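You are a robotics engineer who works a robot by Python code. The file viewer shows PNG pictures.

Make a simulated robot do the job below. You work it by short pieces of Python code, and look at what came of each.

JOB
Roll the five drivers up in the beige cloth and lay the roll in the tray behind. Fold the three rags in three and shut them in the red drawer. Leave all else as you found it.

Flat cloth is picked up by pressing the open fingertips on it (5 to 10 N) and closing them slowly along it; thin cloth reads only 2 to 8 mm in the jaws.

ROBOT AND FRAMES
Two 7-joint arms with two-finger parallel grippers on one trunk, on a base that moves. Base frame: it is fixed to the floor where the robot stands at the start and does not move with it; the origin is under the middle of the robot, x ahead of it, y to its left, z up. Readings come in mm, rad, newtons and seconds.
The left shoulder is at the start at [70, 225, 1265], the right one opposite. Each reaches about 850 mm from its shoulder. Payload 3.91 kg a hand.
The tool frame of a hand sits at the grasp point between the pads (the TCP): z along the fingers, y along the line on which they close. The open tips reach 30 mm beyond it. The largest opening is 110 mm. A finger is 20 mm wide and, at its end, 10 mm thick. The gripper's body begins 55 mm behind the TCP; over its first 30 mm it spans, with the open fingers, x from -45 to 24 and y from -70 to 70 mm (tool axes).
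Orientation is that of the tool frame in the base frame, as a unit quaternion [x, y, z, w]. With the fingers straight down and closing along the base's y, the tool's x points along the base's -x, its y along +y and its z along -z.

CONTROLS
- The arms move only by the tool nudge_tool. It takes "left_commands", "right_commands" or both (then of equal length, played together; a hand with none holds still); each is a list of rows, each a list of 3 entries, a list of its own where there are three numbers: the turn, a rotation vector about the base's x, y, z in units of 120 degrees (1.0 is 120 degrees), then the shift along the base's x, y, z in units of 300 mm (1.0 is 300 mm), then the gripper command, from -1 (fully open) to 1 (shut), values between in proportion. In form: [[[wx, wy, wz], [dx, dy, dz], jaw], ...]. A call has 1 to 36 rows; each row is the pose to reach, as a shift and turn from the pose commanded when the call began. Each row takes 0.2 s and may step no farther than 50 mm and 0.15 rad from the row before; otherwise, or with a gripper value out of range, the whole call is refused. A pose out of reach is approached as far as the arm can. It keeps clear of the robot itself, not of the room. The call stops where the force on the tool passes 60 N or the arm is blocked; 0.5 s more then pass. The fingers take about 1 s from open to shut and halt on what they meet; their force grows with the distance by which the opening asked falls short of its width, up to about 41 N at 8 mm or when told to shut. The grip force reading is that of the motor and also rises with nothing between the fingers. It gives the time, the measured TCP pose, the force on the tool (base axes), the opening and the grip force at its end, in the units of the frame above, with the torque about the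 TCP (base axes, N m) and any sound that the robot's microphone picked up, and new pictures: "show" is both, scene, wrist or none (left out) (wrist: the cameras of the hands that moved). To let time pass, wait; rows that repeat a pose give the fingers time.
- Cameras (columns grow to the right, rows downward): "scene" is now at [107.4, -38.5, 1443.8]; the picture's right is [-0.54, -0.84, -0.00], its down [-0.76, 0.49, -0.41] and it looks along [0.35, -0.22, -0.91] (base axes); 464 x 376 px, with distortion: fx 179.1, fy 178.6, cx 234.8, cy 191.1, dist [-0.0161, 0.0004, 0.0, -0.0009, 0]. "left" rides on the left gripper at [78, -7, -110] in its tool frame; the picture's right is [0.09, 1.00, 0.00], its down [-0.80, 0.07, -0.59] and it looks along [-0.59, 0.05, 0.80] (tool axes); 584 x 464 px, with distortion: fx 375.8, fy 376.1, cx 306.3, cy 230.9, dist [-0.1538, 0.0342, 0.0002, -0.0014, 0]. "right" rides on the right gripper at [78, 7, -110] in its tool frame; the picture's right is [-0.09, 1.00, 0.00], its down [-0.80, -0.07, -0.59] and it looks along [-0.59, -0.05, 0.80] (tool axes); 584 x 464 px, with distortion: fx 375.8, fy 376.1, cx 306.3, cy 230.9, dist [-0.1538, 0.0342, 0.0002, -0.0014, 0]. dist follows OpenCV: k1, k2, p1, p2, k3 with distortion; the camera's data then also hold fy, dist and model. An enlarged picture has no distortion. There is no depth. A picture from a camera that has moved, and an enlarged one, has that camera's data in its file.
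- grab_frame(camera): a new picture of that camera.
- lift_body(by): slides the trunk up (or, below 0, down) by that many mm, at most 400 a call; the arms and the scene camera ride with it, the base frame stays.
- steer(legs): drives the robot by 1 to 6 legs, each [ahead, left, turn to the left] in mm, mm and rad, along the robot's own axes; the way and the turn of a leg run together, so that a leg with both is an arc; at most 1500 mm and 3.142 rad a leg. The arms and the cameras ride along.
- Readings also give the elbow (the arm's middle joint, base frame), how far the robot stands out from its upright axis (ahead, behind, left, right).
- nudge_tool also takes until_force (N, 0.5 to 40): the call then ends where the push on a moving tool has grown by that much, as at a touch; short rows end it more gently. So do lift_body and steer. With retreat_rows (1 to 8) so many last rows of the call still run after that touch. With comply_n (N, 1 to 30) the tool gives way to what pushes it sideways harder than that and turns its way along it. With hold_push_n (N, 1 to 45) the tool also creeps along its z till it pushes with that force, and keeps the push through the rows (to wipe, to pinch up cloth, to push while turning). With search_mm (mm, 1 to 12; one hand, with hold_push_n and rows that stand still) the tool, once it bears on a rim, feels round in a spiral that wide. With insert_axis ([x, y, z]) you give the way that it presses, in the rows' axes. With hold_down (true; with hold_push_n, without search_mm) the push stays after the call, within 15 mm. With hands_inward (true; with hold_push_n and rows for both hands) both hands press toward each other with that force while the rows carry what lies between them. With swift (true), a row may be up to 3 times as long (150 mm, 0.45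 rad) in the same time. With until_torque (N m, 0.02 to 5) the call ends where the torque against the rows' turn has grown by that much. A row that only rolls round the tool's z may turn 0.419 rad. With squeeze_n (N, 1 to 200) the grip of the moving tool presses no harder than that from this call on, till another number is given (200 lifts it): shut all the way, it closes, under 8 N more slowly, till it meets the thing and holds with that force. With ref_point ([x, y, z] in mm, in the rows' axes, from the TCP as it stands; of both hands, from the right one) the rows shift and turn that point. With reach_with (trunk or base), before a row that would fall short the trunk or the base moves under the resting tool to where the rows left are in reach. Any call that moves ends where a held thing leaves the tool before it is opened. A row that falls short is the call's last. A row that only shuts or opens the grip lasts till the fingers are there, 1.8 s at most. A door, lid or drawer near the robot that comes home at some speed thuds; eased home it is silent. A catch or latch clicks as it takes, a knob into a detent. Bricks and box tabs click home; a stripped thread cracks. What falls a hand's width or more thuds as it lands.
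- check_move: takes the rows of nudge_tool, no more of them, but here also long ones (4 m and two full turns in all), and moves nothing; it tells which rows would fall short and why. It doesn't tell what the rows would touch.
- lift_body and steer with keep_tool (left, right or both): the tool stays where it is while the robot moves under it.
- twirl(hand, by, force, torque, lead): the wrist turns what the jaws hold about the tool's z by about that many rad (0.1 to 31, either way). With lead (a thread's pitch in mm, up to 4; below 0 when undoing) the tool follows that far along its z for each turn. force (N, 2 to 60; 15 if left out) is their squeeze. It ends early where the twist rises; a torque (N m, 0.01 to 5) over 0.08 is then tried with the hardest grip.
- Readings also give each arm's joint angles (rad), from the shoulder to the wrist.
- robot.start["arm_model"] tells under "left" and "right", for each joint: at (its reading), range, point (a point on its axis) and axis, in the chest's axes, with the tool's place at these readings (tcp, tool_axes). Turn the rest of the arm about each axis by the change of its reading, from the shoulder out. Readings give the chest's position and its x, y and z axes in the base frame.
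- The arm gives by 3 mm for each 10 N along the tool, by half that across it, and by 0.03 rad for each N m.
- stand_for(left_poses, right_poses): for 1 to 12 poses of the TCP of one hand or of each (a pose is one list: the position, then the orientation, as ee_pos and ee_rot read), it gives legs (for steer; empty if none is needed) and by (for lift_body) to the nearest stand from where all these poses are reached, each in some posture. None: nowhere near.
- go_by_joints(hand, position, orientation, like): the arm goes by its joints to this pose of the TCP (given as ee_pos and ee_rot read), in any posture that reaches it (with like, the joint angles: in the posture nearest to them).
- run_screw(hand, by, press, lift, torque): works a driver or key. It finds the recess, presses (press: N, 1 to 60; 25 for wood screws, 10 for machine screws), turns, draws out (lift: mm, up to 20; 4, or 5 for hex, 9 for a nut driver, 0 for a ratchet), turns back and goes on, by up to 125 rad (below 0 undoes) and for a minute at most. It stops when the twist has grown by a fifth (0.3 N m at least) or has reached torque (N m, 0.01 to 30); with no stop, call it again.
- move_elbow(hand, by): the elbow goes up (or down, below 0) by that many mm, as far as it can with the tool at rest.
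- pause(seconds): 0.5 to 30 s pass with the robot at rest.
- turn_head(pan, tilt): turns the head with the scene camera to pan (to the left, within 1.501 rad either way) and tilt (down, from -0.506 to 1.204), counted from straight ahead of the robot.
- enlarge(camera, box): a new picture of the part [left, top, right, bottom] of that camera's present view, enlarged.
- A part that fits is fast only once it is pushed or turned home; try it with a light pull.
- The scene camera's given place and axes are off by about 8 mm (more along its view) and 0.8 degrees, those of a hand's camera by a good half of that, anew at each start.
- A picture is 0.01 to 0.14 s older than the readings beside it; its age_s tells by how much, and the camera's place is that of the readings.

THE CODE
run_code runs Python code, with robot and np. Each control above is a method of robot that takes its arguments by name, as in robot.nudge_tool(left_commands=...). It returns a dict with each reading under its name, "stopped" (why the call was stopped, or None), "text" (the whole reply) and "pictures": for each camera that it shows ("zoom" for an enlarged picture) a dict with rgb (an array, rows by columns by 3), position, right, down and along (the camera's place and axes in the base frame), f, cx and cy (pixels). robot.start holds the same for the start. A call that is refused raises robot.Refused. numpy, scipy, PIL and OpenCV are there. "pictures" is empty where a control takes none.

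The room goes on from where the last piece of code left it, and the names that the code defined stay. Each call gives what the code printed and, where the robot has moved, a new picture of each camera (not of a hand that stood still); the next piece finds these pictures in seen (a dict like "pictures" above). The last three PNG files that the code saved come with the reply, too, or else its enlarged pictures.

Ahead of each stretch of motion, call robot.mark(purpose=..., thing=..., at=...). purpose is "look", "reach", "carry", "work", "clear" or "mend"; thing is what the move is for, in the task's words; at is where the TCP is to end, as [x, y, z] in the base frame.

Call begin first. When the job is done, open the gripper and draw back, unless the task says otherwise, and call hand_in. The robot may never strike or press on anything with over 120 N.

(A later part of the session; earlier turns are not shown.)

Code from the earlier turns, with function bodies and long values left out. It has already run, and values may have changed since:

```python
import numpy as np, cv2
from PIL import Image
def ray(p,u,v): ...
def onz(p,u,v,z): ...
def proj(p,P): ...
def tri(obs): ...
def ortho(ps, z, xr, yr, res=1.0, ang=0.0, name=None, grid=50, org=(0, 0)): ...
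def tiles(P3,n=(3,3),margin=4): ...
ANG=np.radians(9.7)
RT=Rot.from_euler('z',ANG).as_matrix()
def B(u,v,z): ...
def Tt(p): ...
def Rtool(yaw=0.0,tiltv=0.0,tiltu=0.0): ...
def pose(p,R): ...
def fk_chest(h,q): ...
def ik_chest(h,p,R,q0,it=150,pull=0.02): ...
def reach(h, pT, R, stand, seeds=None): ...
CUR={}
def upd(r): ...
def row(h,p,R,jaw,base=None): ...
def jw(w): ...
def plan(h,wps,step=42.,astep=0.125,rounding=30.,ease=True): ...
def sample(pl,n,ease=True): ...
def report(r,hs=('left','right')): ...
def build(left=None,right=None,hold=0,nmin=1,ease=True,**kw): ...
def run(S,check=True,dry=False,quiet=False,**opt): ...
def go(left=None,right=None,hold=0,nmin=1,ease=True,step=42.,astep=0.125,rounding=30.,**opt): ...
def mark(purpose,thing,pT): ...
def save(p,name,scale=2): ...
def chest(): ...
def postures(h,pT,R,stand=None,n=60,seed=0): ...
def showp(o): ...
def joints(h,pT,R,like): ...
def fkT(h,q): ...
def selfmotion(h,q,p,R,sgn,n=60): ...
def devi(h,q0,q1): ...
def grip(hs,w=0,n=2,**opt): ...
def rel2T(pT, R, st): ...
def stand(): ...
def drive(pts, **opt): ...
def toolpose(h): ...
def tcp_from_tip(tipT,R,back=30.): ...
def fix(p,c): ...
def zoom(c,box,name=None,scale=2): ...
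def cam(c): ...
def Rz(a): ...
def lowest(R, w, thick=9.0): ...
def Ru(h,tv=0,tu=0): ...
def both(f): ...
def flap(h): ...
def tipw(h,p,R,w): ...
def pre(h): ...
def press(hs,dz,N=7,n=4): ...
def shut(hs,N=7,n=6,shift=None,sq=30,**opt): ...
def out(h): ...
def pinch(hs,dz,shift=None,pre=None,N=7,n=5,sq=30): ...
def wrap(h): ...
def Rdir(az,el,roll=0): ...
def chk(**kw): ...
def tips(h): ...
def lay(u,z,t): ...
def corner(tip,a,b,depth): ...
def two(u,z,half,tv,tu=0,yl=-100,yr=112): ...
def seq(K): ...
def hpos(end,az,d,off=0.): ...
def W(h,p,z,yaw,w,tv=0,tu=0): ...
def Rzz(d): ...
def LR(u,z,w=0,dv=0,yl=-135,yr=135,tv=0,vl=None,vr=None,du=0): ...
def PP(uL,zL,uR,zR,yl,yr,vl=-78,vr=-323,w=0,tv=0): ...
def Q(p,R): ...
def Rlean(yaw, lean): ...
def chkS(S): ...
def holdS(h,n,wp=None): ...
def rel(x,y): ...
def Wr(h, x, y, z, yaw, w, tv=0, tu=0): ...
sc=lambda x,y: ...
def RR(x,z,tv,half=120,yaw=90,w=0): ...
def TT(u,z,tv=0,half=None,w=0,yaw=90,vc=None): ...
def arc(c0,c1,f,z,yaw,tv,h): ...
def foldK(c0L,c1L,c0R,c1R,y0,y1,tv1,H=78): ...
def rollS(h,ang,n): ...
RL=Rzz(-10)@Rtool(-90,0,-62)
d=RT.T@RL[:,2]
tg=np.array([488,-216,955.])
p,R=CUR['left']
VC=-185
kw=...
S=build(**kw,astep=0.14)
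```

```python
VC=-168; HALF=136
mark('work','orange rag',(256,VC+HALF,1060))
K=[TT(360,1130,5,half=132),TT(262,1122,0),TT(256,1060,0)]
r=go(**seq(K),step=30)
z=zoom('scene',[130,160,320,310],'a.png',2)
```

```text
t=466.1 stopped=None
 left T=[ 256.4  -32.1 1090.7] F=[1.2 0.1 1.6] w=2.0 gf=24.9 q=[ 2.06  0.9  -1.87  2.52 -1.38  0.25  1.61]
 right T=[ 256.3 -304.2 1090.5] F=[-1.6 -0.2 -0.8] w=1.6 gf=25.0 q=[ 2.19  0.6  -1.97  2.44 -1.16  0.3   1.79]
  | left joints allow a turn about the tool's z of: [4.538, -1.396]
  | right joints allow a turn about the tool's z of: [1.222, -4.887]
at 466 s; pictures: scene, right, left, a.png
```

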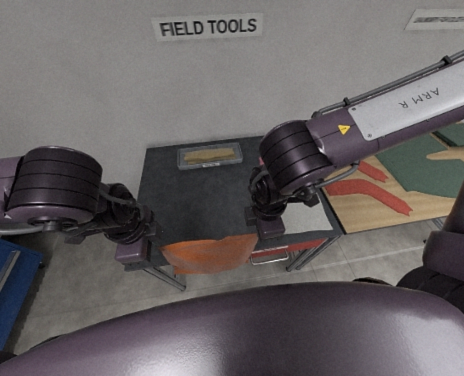

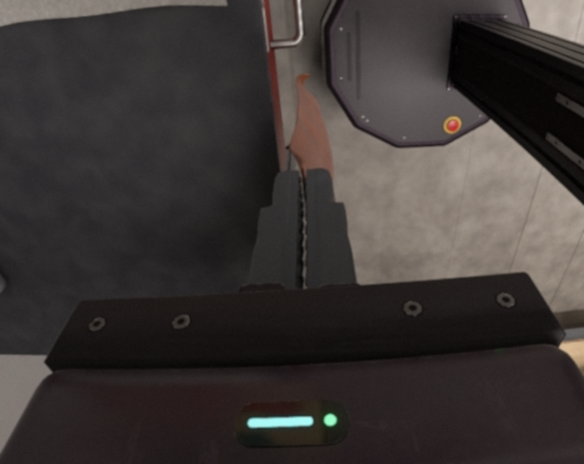

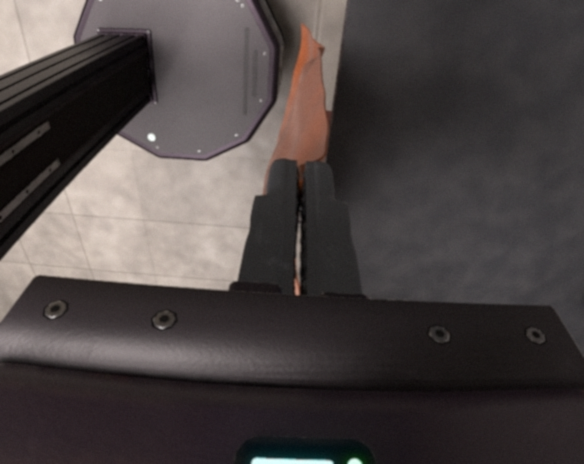

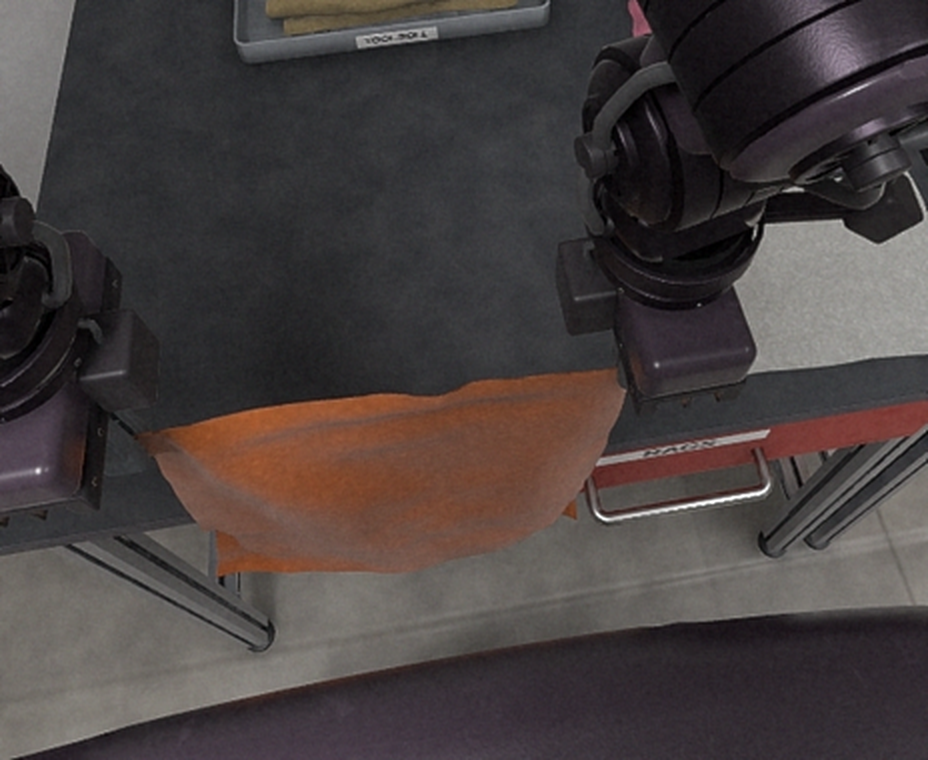

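```python
HALF=138
K=[TT(254,1015,0),TT(320,965,0),TT(420,905,0),TT(520,865,3),TT(612,850,8)]
print(chk(**seq(K),step=35))
mark('work','orange rag',(608,VC+HALF,880))
r=go(**seq(K),step=35)
z=zoom('scene',[140,165,280,275],'a.png',2)
ortho([z],803,(270,660),(-380,30),0.5,ang=ANG,name='c.png',grid=20)
```

```text
ok n=14
t=473.2 stopped=None
 left T=[606.9 -30.1 879.8] F=[1.8 1.1 0.2] w=2.0 gf=25.1 q=[ 1.49  0.2  -2.21  0.82 -0.9   0.27  0.8 ]
 right T=[ 607.1 -306.4  880.9] F=[-1.1 -0.4 -1.3] w=1.6 gf=24.9 q=[ 1.44  0.02 -2.16  0.65 -0.97  0.27  0.79]
  | left joints allow a turn about the tool's z of: [4.014, -5.411]
  | right joints allow a turn about the tool's z of: [5.061, -4.014]
at 473 s; pictures: scene, right, left, a.png, c.png
```

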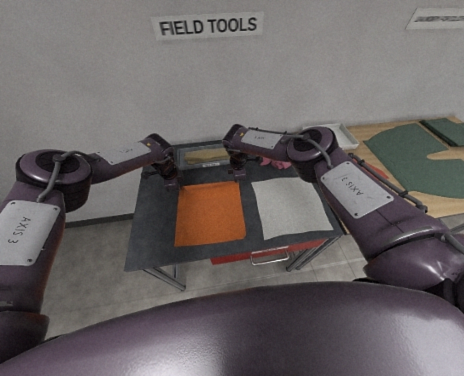

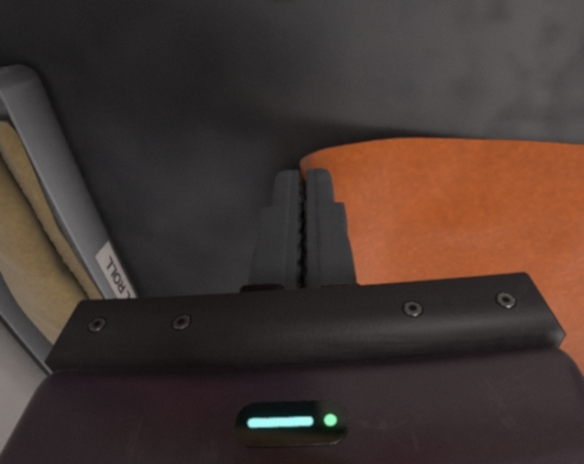

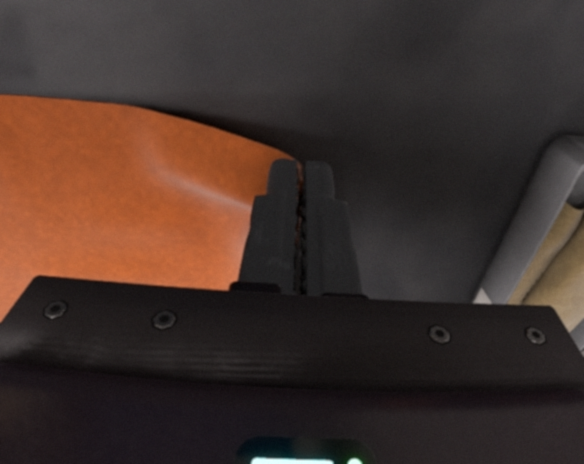

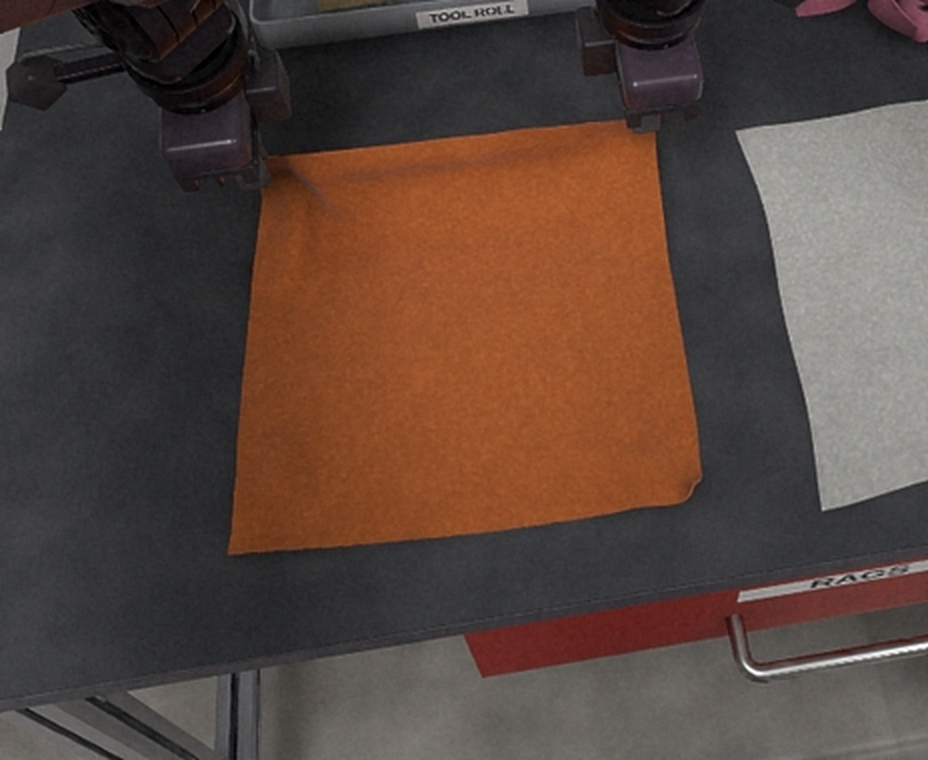

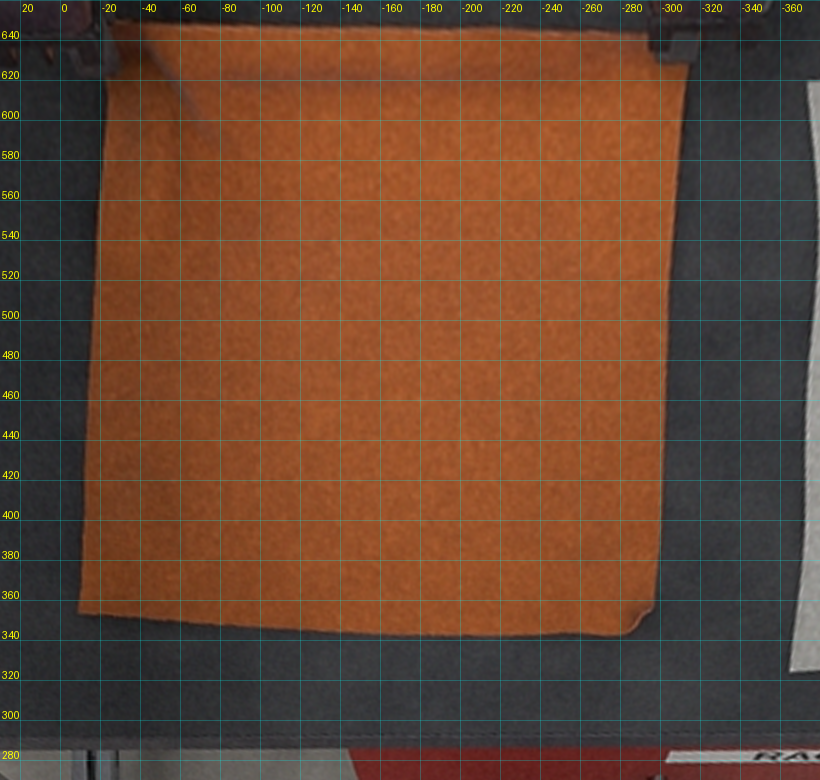

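```python
VC=-157; HALF=138; SK=5
def ZZ(u,z,tv=0,sk=None,w=0,yaw=90):
    sk=SK if sk is None else sk
    return dict(left=W('left',(u+sk,VC+HALF),z,-yaw,w,tv),right=W('right',(u-sk,VC-HALF),z,yaw,w,tv))
def pol(u0,r,a,tv=0,z0=803): return ZZ(u0+r*np.cos(np.radians(a)),z0+r*np.sin(np.radians(a)),tv)
u1=446
K=[pol(u1,175,38,4),pol(u1,182,64),pol(u1,185,90),pol(u1,176,112),pol(u1,167,132),pol(u1,160,148)]
print(chk(**seq(K),step=28))
mark('work','orange rag',(315,VC+HALF,918))
r=go(**seq(K),step=28,rounding=20)
z=zoom('scene',[140,180,280,290],'a.png',2)
pl=cam('left');pr=cam('right')
ortho([pl],805,(280,520),(-120,40),0.4,ang=ANG,name='t1.png',grid=20);ortho([pr],805,(280,520),(-360,-200),0.4,ang=ANG,name='t2.png',grid=20)
Image.fromarray(np.hstack([np.array(Image.open('t1.png')),np.array(Image.open('t2.png'))])).save('b.png')
ortho([z],805,(280,520),(-360,40),0.5,ang=ANG,name='c.png',grid=20)
Image.open('a.png').save('a2.png')
```

```text
ok n=16
t=477.6 stopped=None
 left T=[315.2 -18.8 918.8] F=[0.1 1.7 0.3] w=2.0 gf=25.1 q=[ 1.66  0.78 -2.15  2.1  -1.08 -0.2   1.26]
 right T=[ 305.8 -295.2  918.4] F=[-1.2 -0.1 -0.7] w=1.6 gf=25.5 q=[ 1.59  0.51 -2.05  2.04 -1.14 -0.2   1.47]
  | left joints allow a turn about the tool's z of: [4.363, -1.745]
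  | right joints allow a turn about the tool's z of: [1.571, -4.712]
at 478 s; pictures: scene, right, left, b.png, c.png, a2.png
```

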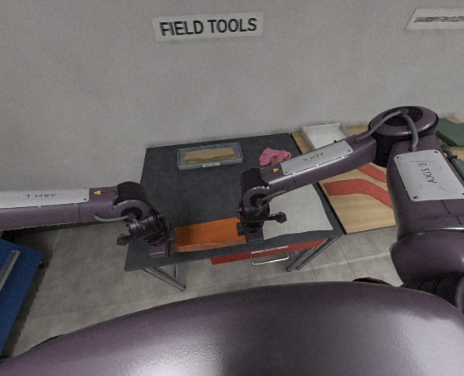

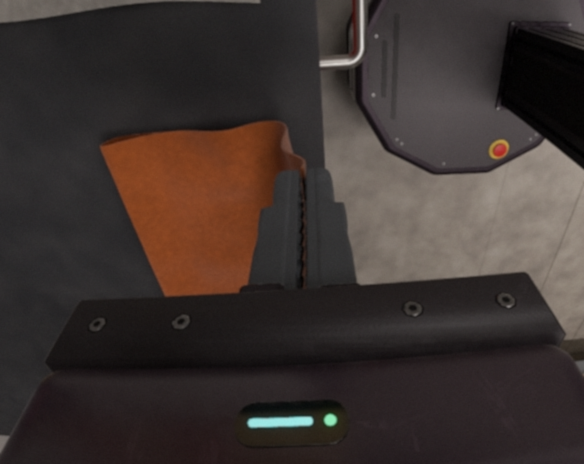

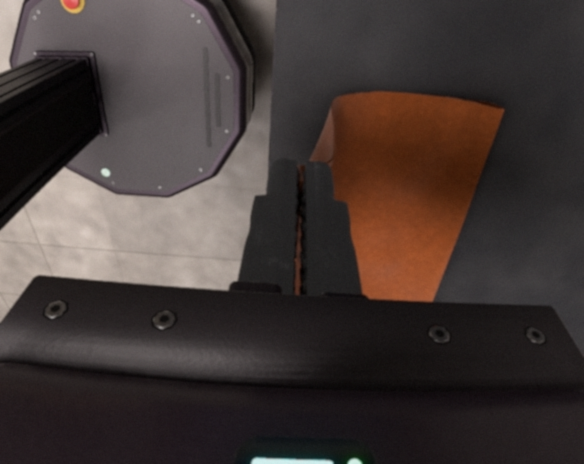

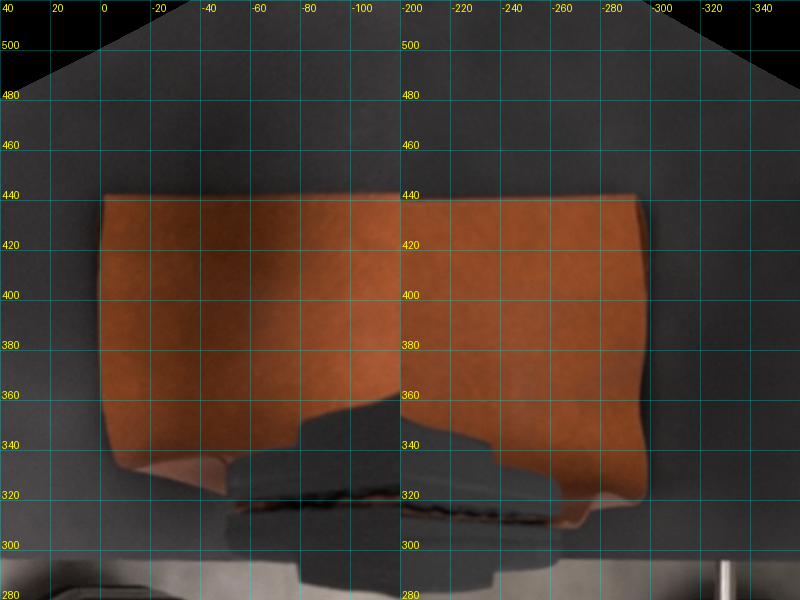

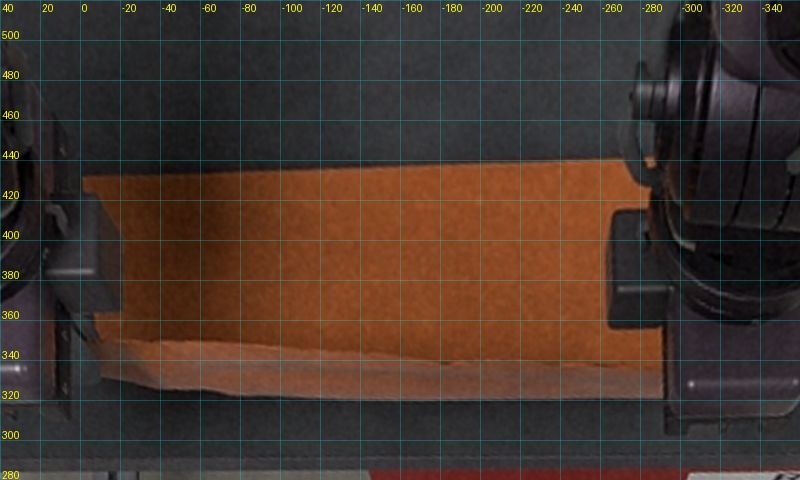

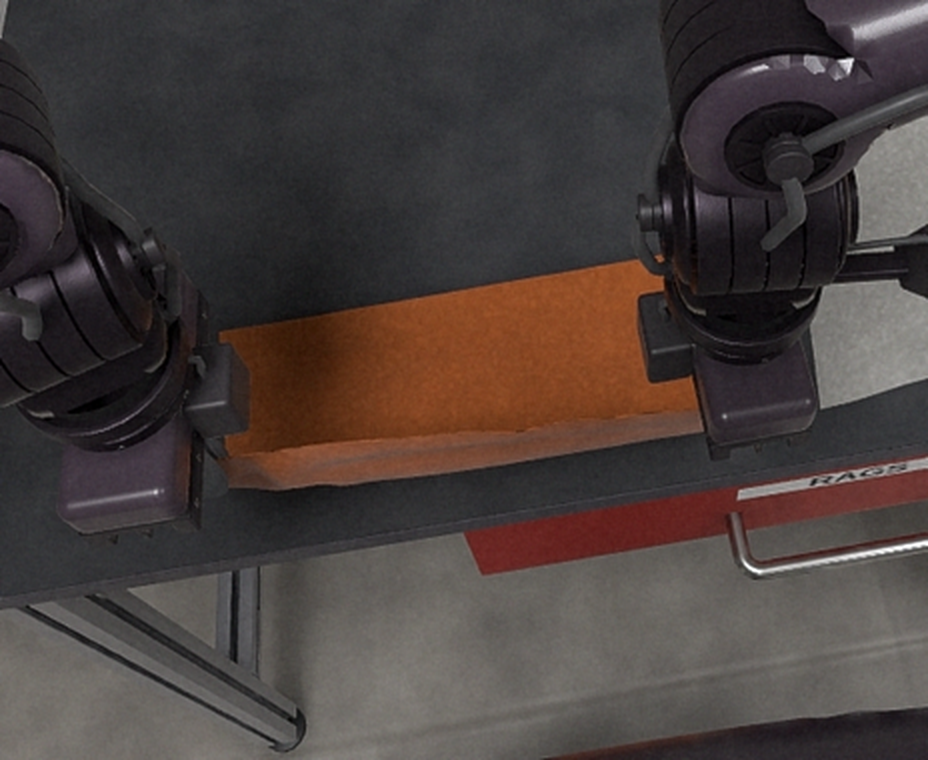

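```python
SK=2; u2=346
K=[pol(u2,91,92,0,806),pol(u2,90,62,0,806),pol(u2,90,34,0,806),pol(u2,89,15,0,806),ZZ(434,813)]
print(chk(**seq(K),step=20))
mark('work','orange rag',(436,VC+HALF,843))
r=go(**seq(K),step=20,rounding=12)
z=zoom('scene',[150,195,270,275],'a.png',2)
pl=cam('left');pr=cam('right')
ortho([z],805,(280,520),(-340,40),0.4,ang=ANG,name='c.png',grid=20)
```

```text
ok n=10
t=480.1 stopped=None
 left T=[436.1 -18.4 843.7] F=[ 2.4 -0.   1.5] w=2.0 gf=25.0 q=[ 1.49  0.54 -2.15  1.51 -0.94 -0.04  0.98]
 right T=[ 432.2 -295.2  844.1] F=[-1.4 -0.8 -0.5] w=1.6 gf=25.0 q=[ 1.45  0.33 -2.09  1.43 -1.   -0.04  1.1 ]
  | left joints allow a turn about the tool's z of: [4.189, -2.269]
  | right joints allow a turn about the tool's z of: [2.094, -4.363]
at 480 s; pictures: scene, right, left, a.png, c.png
```

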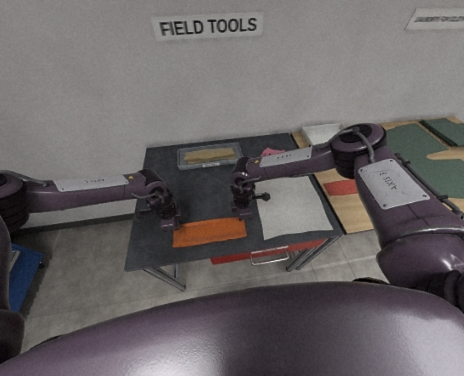

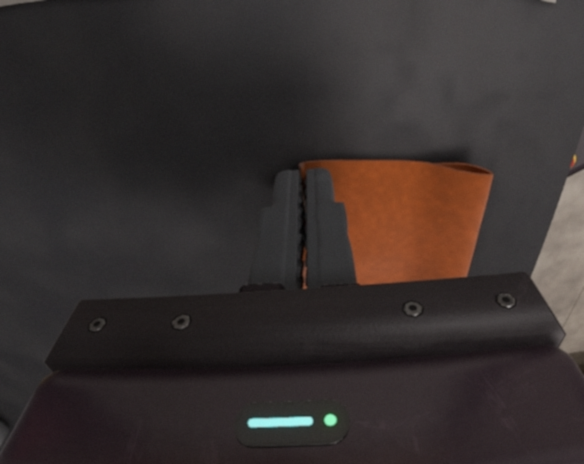

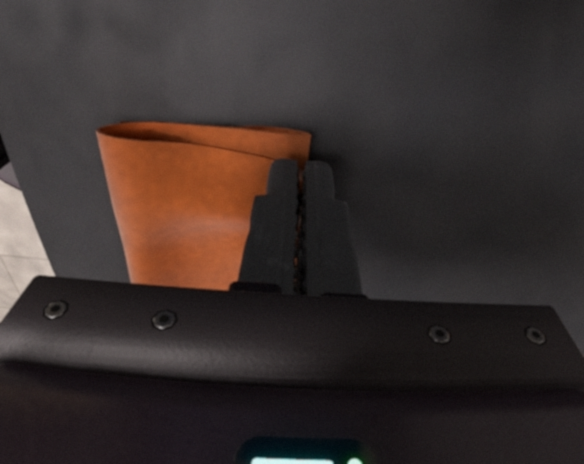

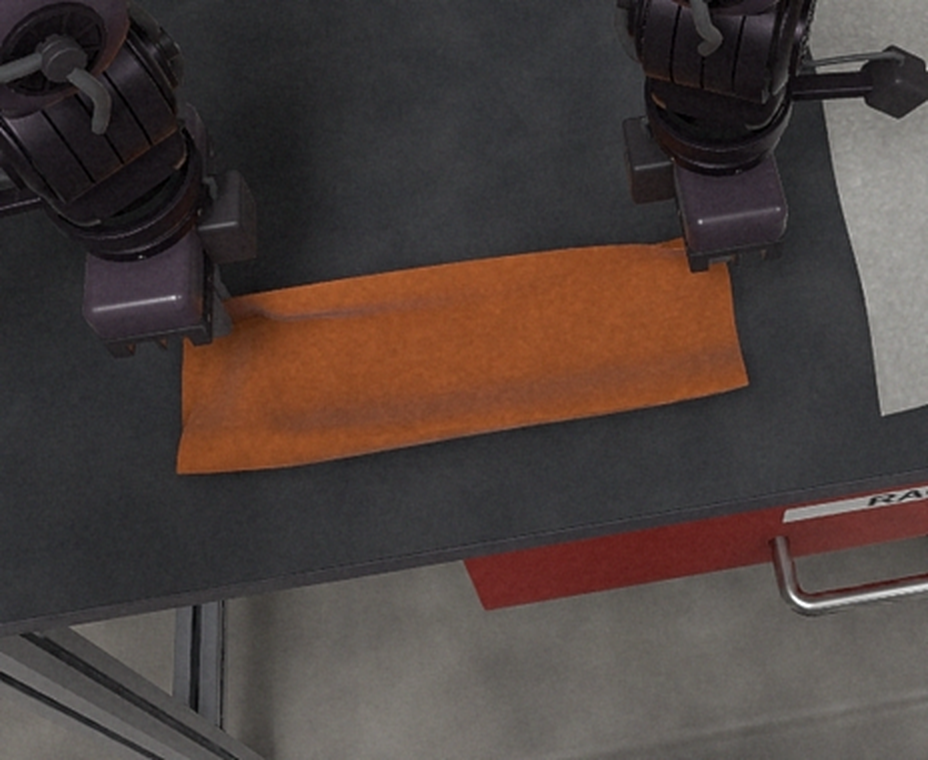

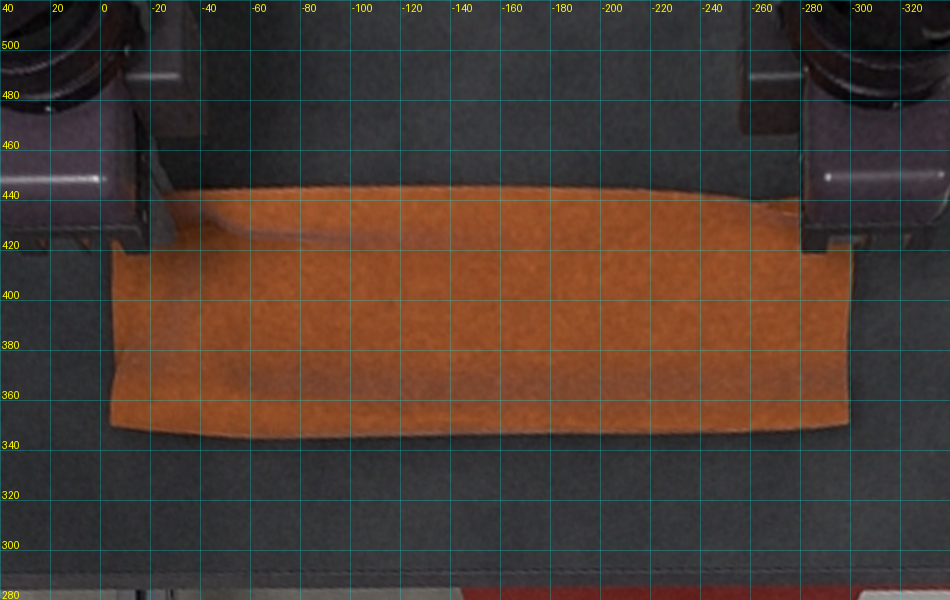

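```python
def RZ(x,z,yaw=180,half=112,tv=0,w=0): return dict(left=Wr('left',x,half,z,-yaw,w,tv),right=Wr('right',x,-half,z,yaw,w,tv))
for xf in(580,600,620):
  for yaw in(175,):
    K=[RZ(500,870,130,135),RZ(xf,850,yaw,130),RZ(xf,802,yaw,130),RZ(xf-60,920,yaw),RZ(xf-190,990,yaw),RZ(xf-325,890,yaw),RZ(xf-190,812,yaw)]
    print(xf,yaw,chk(**seq(K),step=48,astep=0.145))
```

```text
580 175 ok n=25
600 175 ok n=25
620 175 ok n=25
at 480 s; pictures: scene
```

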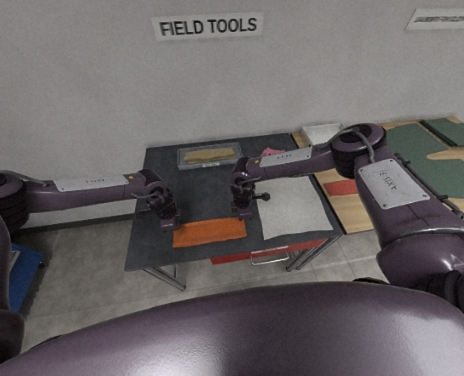

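```python
mark('clear','orange rag',(450,-12,880))
grip(['left','right'],16,n=1,quiet=True)
kw=dict(left=[W('left',(448,-12),845,-90,16),Wr('left',530,150,885,-135,30),Wr('left',575,132,885,-178,42)],right=[W('right',(444,-301),845,90,16),Wr('right',530,-125,885,135,30),Wr('right',575,-132,885,178,42)])
print(chk(**kw,astep=0.14)); r=go(**kw,astep=0.14)
z=zoom('scene',[150,195,270,275],'a.png',2)
mark('reach','white rag',(600,-390,915))
r=drive([(20,-522,0)])
pl=cam('left');pr=cam('right')
ortho([pl],801,(540,680),(-460,-320),0.3,ang=ANG,name='t1.png',grid=20);ortho([pr],801,(540,680),(-730,-590),0.3,ang=ANG,name='t2.png',grid=20)
Image.fromarray(np.hstack([np.array(Image.open('t1.png')),np.array(Image.open('t2.png'))])).save('b.png')
z2=zoom('scene',[130,150,310,300],None,3)
ortho([z2],801,(280,680),(-730,-320),0.5,ang=ANG,name='c.png',grid=20)
Image.open('a.png').save('a2.png')
```

```text
ok n=13
t=484.7 stopped=None
 left T=[534.  -72.1 915.5] F=[ 0.8 -0.3  0.1] w=42.0 gf=0.0 q=[ 1.64  0.24 -2.22  1.16 -1.    0.3  -0.55]
 right T=[ 530.7 -336.2  914.8] F=[-1.3 -0.6 -1.2] w=41.6 gf=0.0 q=[ 1.64  0.27 -2.2   1.18 -1.02  0.27 -0.57]
  | left joints allow a turn about the tool's z of: [2.618, -3.84]
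  | right joints allow a turn about the tool's z of: [3.84, -2.618]
t=487.5 stopped=None
 left T=[ 597.9 -392.8  915.4] F=[-0.   2.3  1.7] w=42.0 gf=0.0 q=[ 1.64  0.24 -2.22  1.16 -1.    0.3  -0.55]
 right T=[ 596.8 -657.2  915.1] F=[-0.8  0.  -1.3] w=41.6 gf=0.1 q=[ 1.64  0.27 -2.2   1.17 -1.02  0.28 -0.57]
stand [  20.7 -521.9    0.1] chest [115.0, -507.7, 1310.1] [680.0, 260.0, 360.0, 370.0]
at 487 s; pictures: scene, right, left, b.png, c.png, a2.png
```

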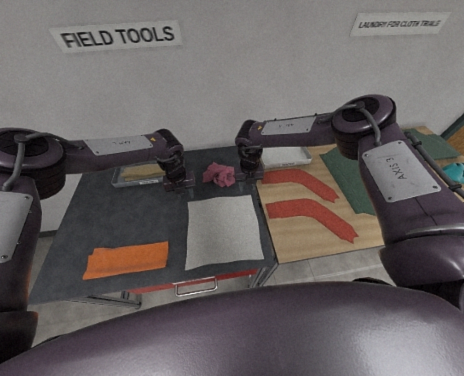

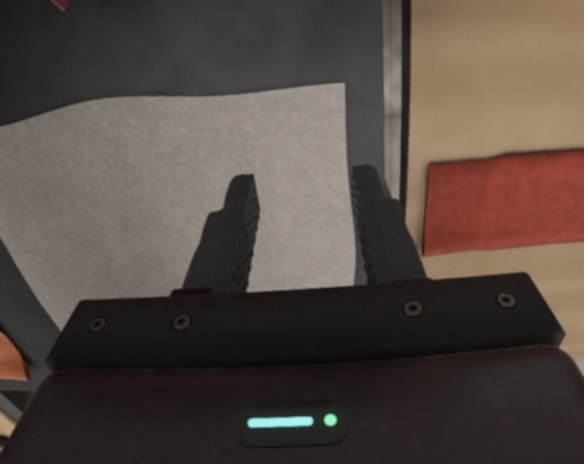

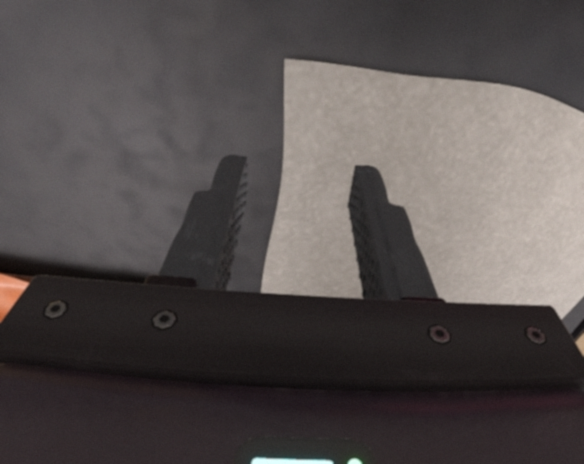

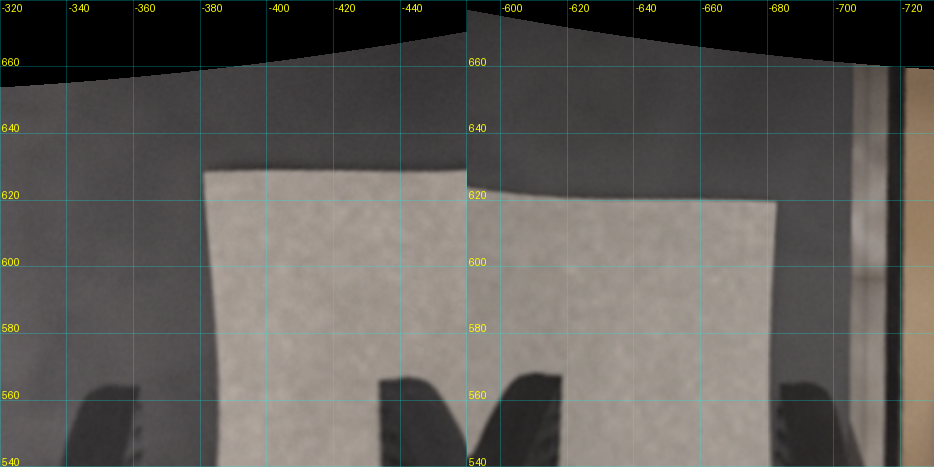

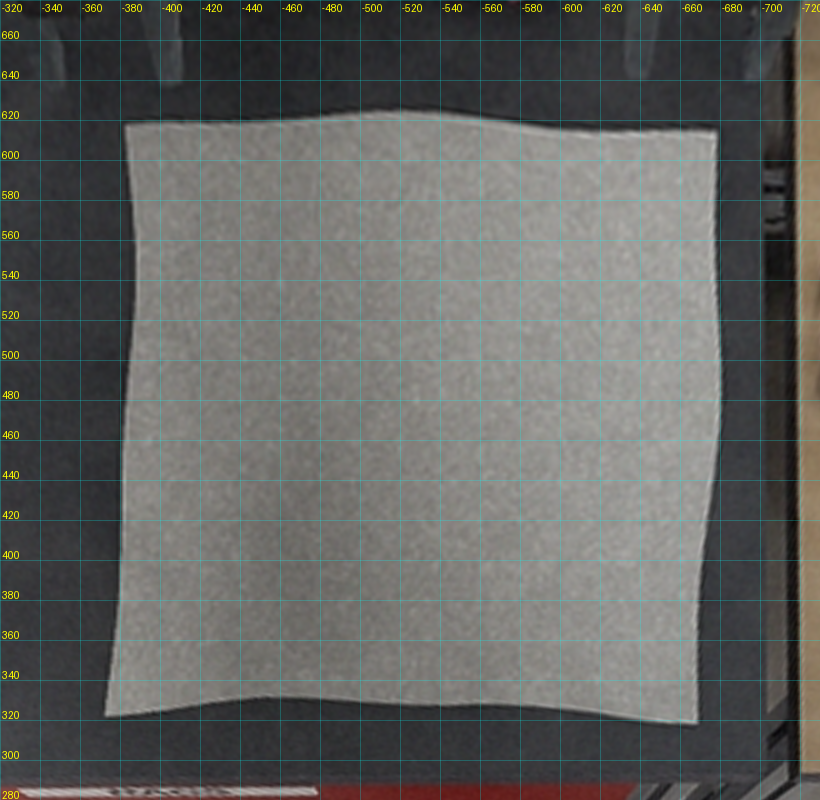

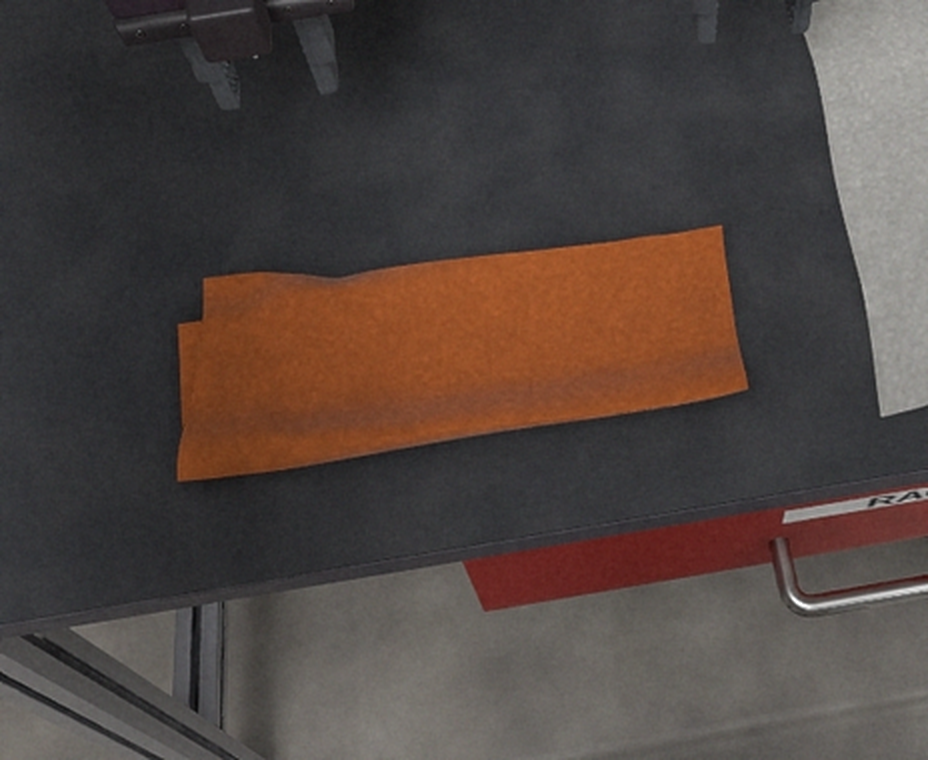

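```python
mark('reach','white rag',(620,-400,831))
kw=dict(left=[W('left',(617,-399),840,-180,42),W('left',(620,-400),810,-180,42)],right=[W('right',(609,-663),840,180,42),W('right',(611,-663.5),810,180,42)])
print(chk(**kw)); r=go(**kw,rounding=10)
r=pinch(['left','right'],9,shift={'left':(0,-19,0),'right':(0,19,0)})
Image.fromarray(np.hstack([cam('left')['rgb'],cam('right')['rgb']]).astype(np.uint8)).save('h.png')
z2=zoom('scene',[170,160,280,280],'a.png',2)
```

```text
ok n=3
t=488.6 stopped=None
 left T=[ 620.4 -399.7  840.4] F=[ 0.7 -1.7  1.3] w=42.0 gf=0.0 q=[ 1.4   0.08 -2.2   0.74 -0.98  0.32 -0.74]
 right T=[ 610.5 -662.8  840.4] F=[-0.5  0.1 -1. ] w=41.6 gf=0.1 q=[ 1.43  0.16 -2.21  0.87 -0.95  0.29 -0.72]
  | left joints allow a turn about the tool's z of: [2.443, -6.283]
  | right joints allow a turn about the tool's z of: [6.283, -2.443]
t=491.9 stopped=None
 left T=[ 621.2 -418.8  831.6] F=[1.2 1.1 4. ] w=2.4 gf=25.6 q=[ 1.36 -0.   -2.22  0.64 -0.98  0.35 -0.74]
 right T=[ 612.1 -643.5  831.1] F=[-0.8 -1.2  5. ] w=2.4 gf=41.2 q=[ 1.39  0.09 -2.22  0.78 -0.95  0.31 -0.73]
  | left joints allow a turn about the tool's z of: [2.443, -6.283]
  | right joints allow a turn about the tool's z of: [6.283, -2.443]
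at 492 s; pictures: scene, right, left, h.png, a.png
```

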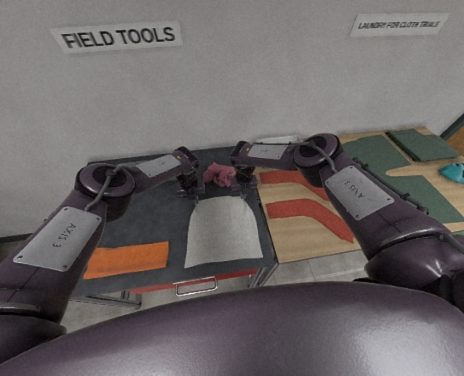

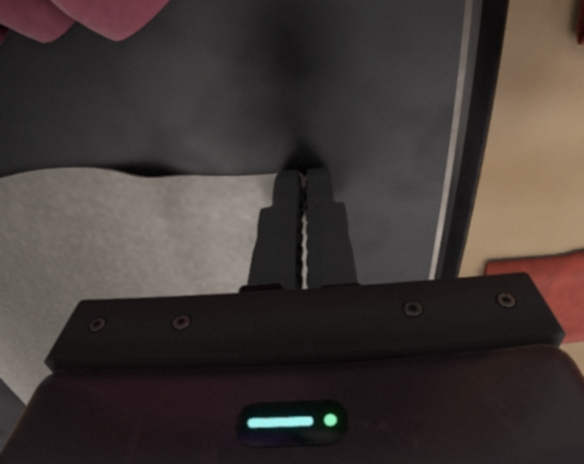

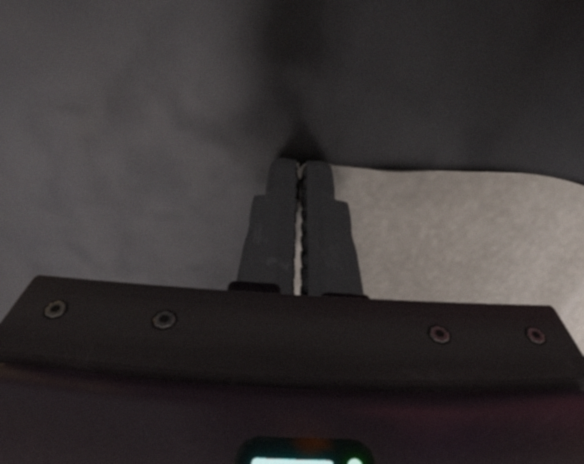

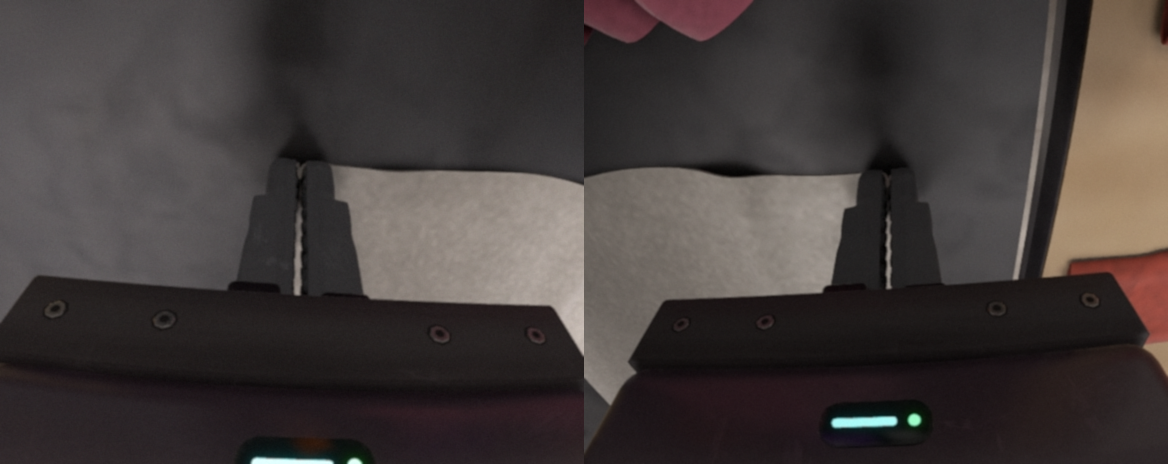

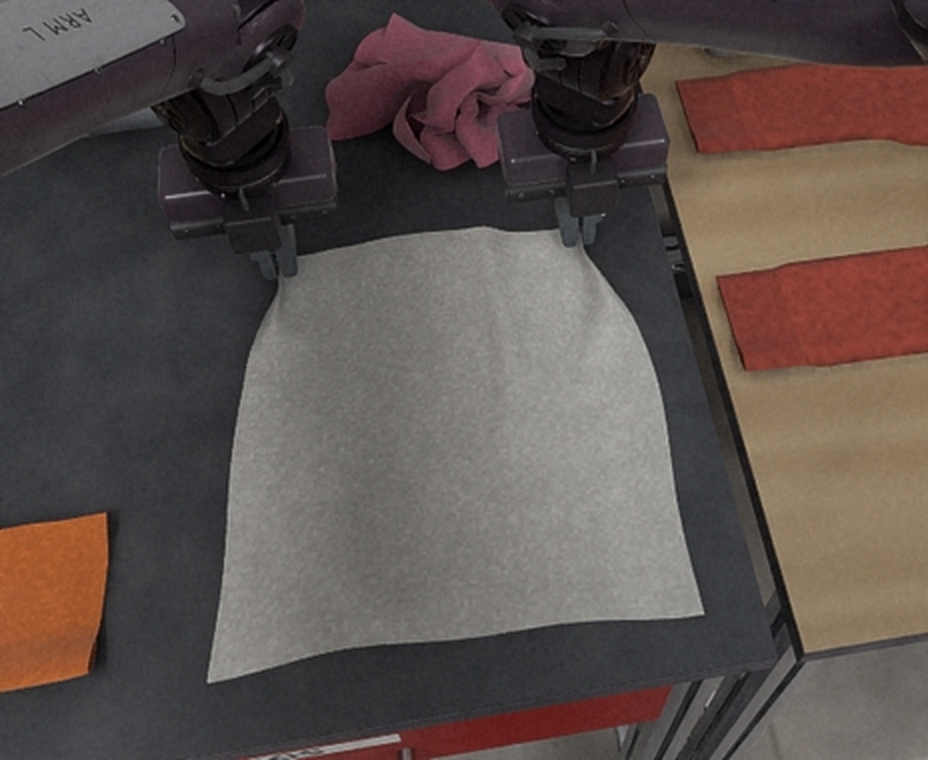

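```python
VC=-527; HALF=114.5; SK=4.5
def pol2(u0,r,a,tv=0,z0=803,off=10): return ZZ(u0+off+r*np.cos(np.radians(a)),z0+r*np.sin(np.radians(a)),tv,yaw=180)
u1=428
for t in(25,15,0):
    K=[pol2(u1,174,14,t*0.3),pol2(u1,171,38,t*0.7),pol2(u1,174,64,t),pol2(u1,177,90,t),pol2(u1,169,112,t),pol2(u1,160,132,t),pol2(u1,152,146,t)]
    c=chk(**seq(K),step=28); print(t,c)
    if c.startswith('ok'): break
mark('work','white rag',(315,VC+HALF,918))
r=go(**seq(K),step=28,rounding=20)
z=zoom('scene',[150,190,310,310],'a.png',2)
ortho([z],805,(260,520),(-720,-330),0.5,ang=ANG,name='c.png',grid=20)
```

```text
25 ok n=17
t=495.8 stopped=None
 left T=[ 301.6 -412.4  913.4] F=[1.  0.4 1. ] w=2.4 gf=25.5 q=[ 1.55  0.21 -2.29  2.33 -1.28 -0.88  0.59]
 right T=[ 293.1 -642.1  912.3] F=[-1.2  1.  -0.4] w=2.4 gf=25.8 q=[ 1.5   0.31 -2.29  2.37 -1.3  -0.95  0.53]
  | left joints allow a turn about the tool's z of: [3.84, -2.443]
  | right joints allow a turn about the tool's z of: [2.618, -3.665]
at 496 s; pictures: scene, right, left, a.png, c.png
```

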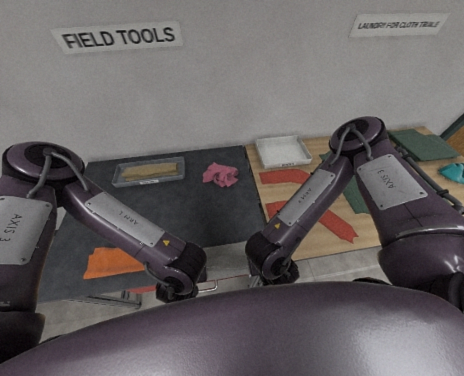

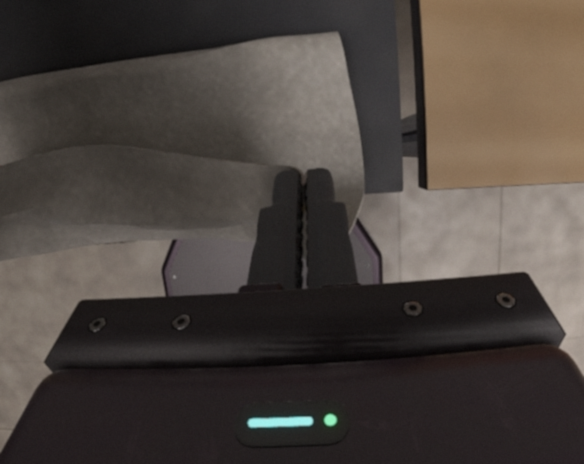

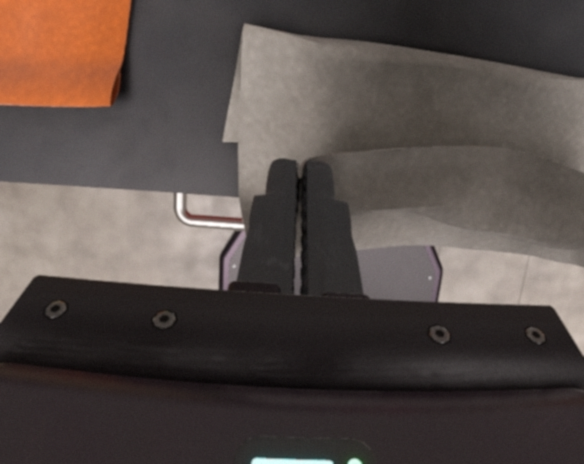

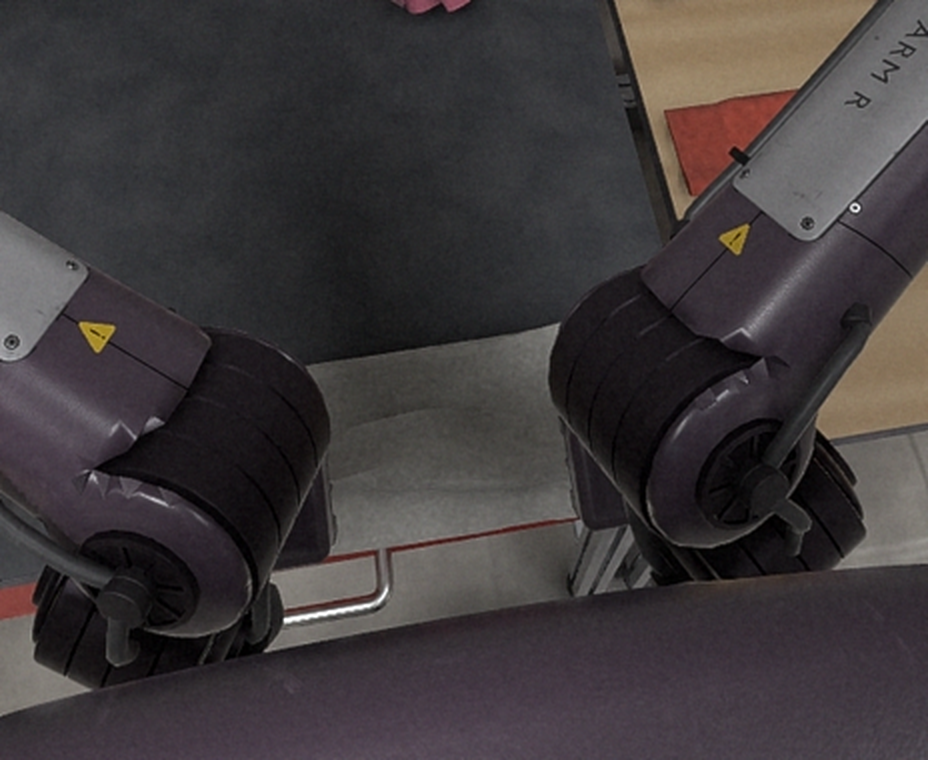

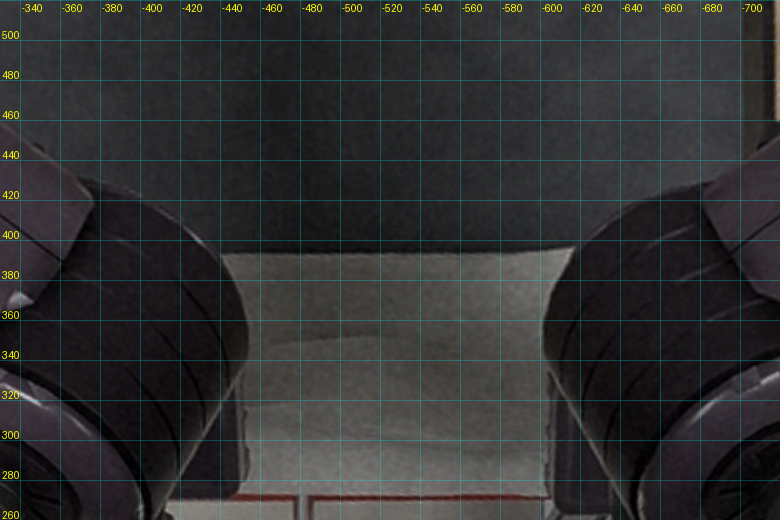

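```python
pl=cam('left');pr=cam('right')
print('L fold',Tt(onz(pl,245,23,803)),Tt(onz(pl,360,41,804)),Tt(onz(pl,570,75,804)),'corner',Tt(onz(pl,221,141,801)),'edge',Tt(onz(pl,100,186,800)))
print('R fold',Tt(onz(pr,338,31,803)),Tt(onz(pr,220,45,804)),Tt(onz(pr,10,78,804)),'edge',Tt(onz(pr,385,191,800)))
print(tips('left'),tips('right'))
```

```text
L fold [ 403.4 -374.1  803. ] [ 398.  -446.3  804. ] [ 397.  -595.5  804. ] corner [ 329.3 -363.   801. ] edge [ 295.5 -281.1  800. ]
R fold [ 396.6 -666.5  803. ] [ 394.9 -593.1  804. ] [ 396.2 -440.7  804. ] edge [ 295.4 -690.2  800. ]
[ 316.5 -412.5  888. ] [ 307.5 -641.5  888. ]
at 496 s; pictures: none, as the robot has not moved
```

```python
def Z8(u,z,tv): return ZZ(u,z,tv,yaw=180)
K=[Z8(360,935,25),Z8(440,968,30),Z8(520,950,35)]
print(chk(**seq(K),step=28))
mark('mend','white rag',(505,VC+HALF,975))
r=go(**seq(K),step=25,rounding=25)
pl=cam('left');pr=cam('right')
z=zoom('scene',[150,180,310,300],'a.png',2)
ortho([z],803,(260,600),(-720,-330),0.5,ang=ANG,name='c.png',grid=20)
```

```text
ok n=10
t=498.6 stopped=None
 left T=[ 505.2 -412.3  972.6] F=[-0.7 -1.  -1.3] w=2.4 gf=25.1 q=[ 1.79  0.49 -2.21  2.04 -0.94 -0.67 -0.12]
 right T=[ 497.1 -642.3  971.8] F=[-1.2  1.5 -2.1] w=2.4 gf=25.0 q=[ 1.76  0.58 -2.19  2.08 -0.93 -0.7  -0.2 ]
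  | left joints allow a turn about the tool's z of: [3.142, -6.283]
  | right joints allow a turn about the tool's z of: [6.283, -2.967]
at 499 s; pictures: scene, right, left, a.png, c.png
```

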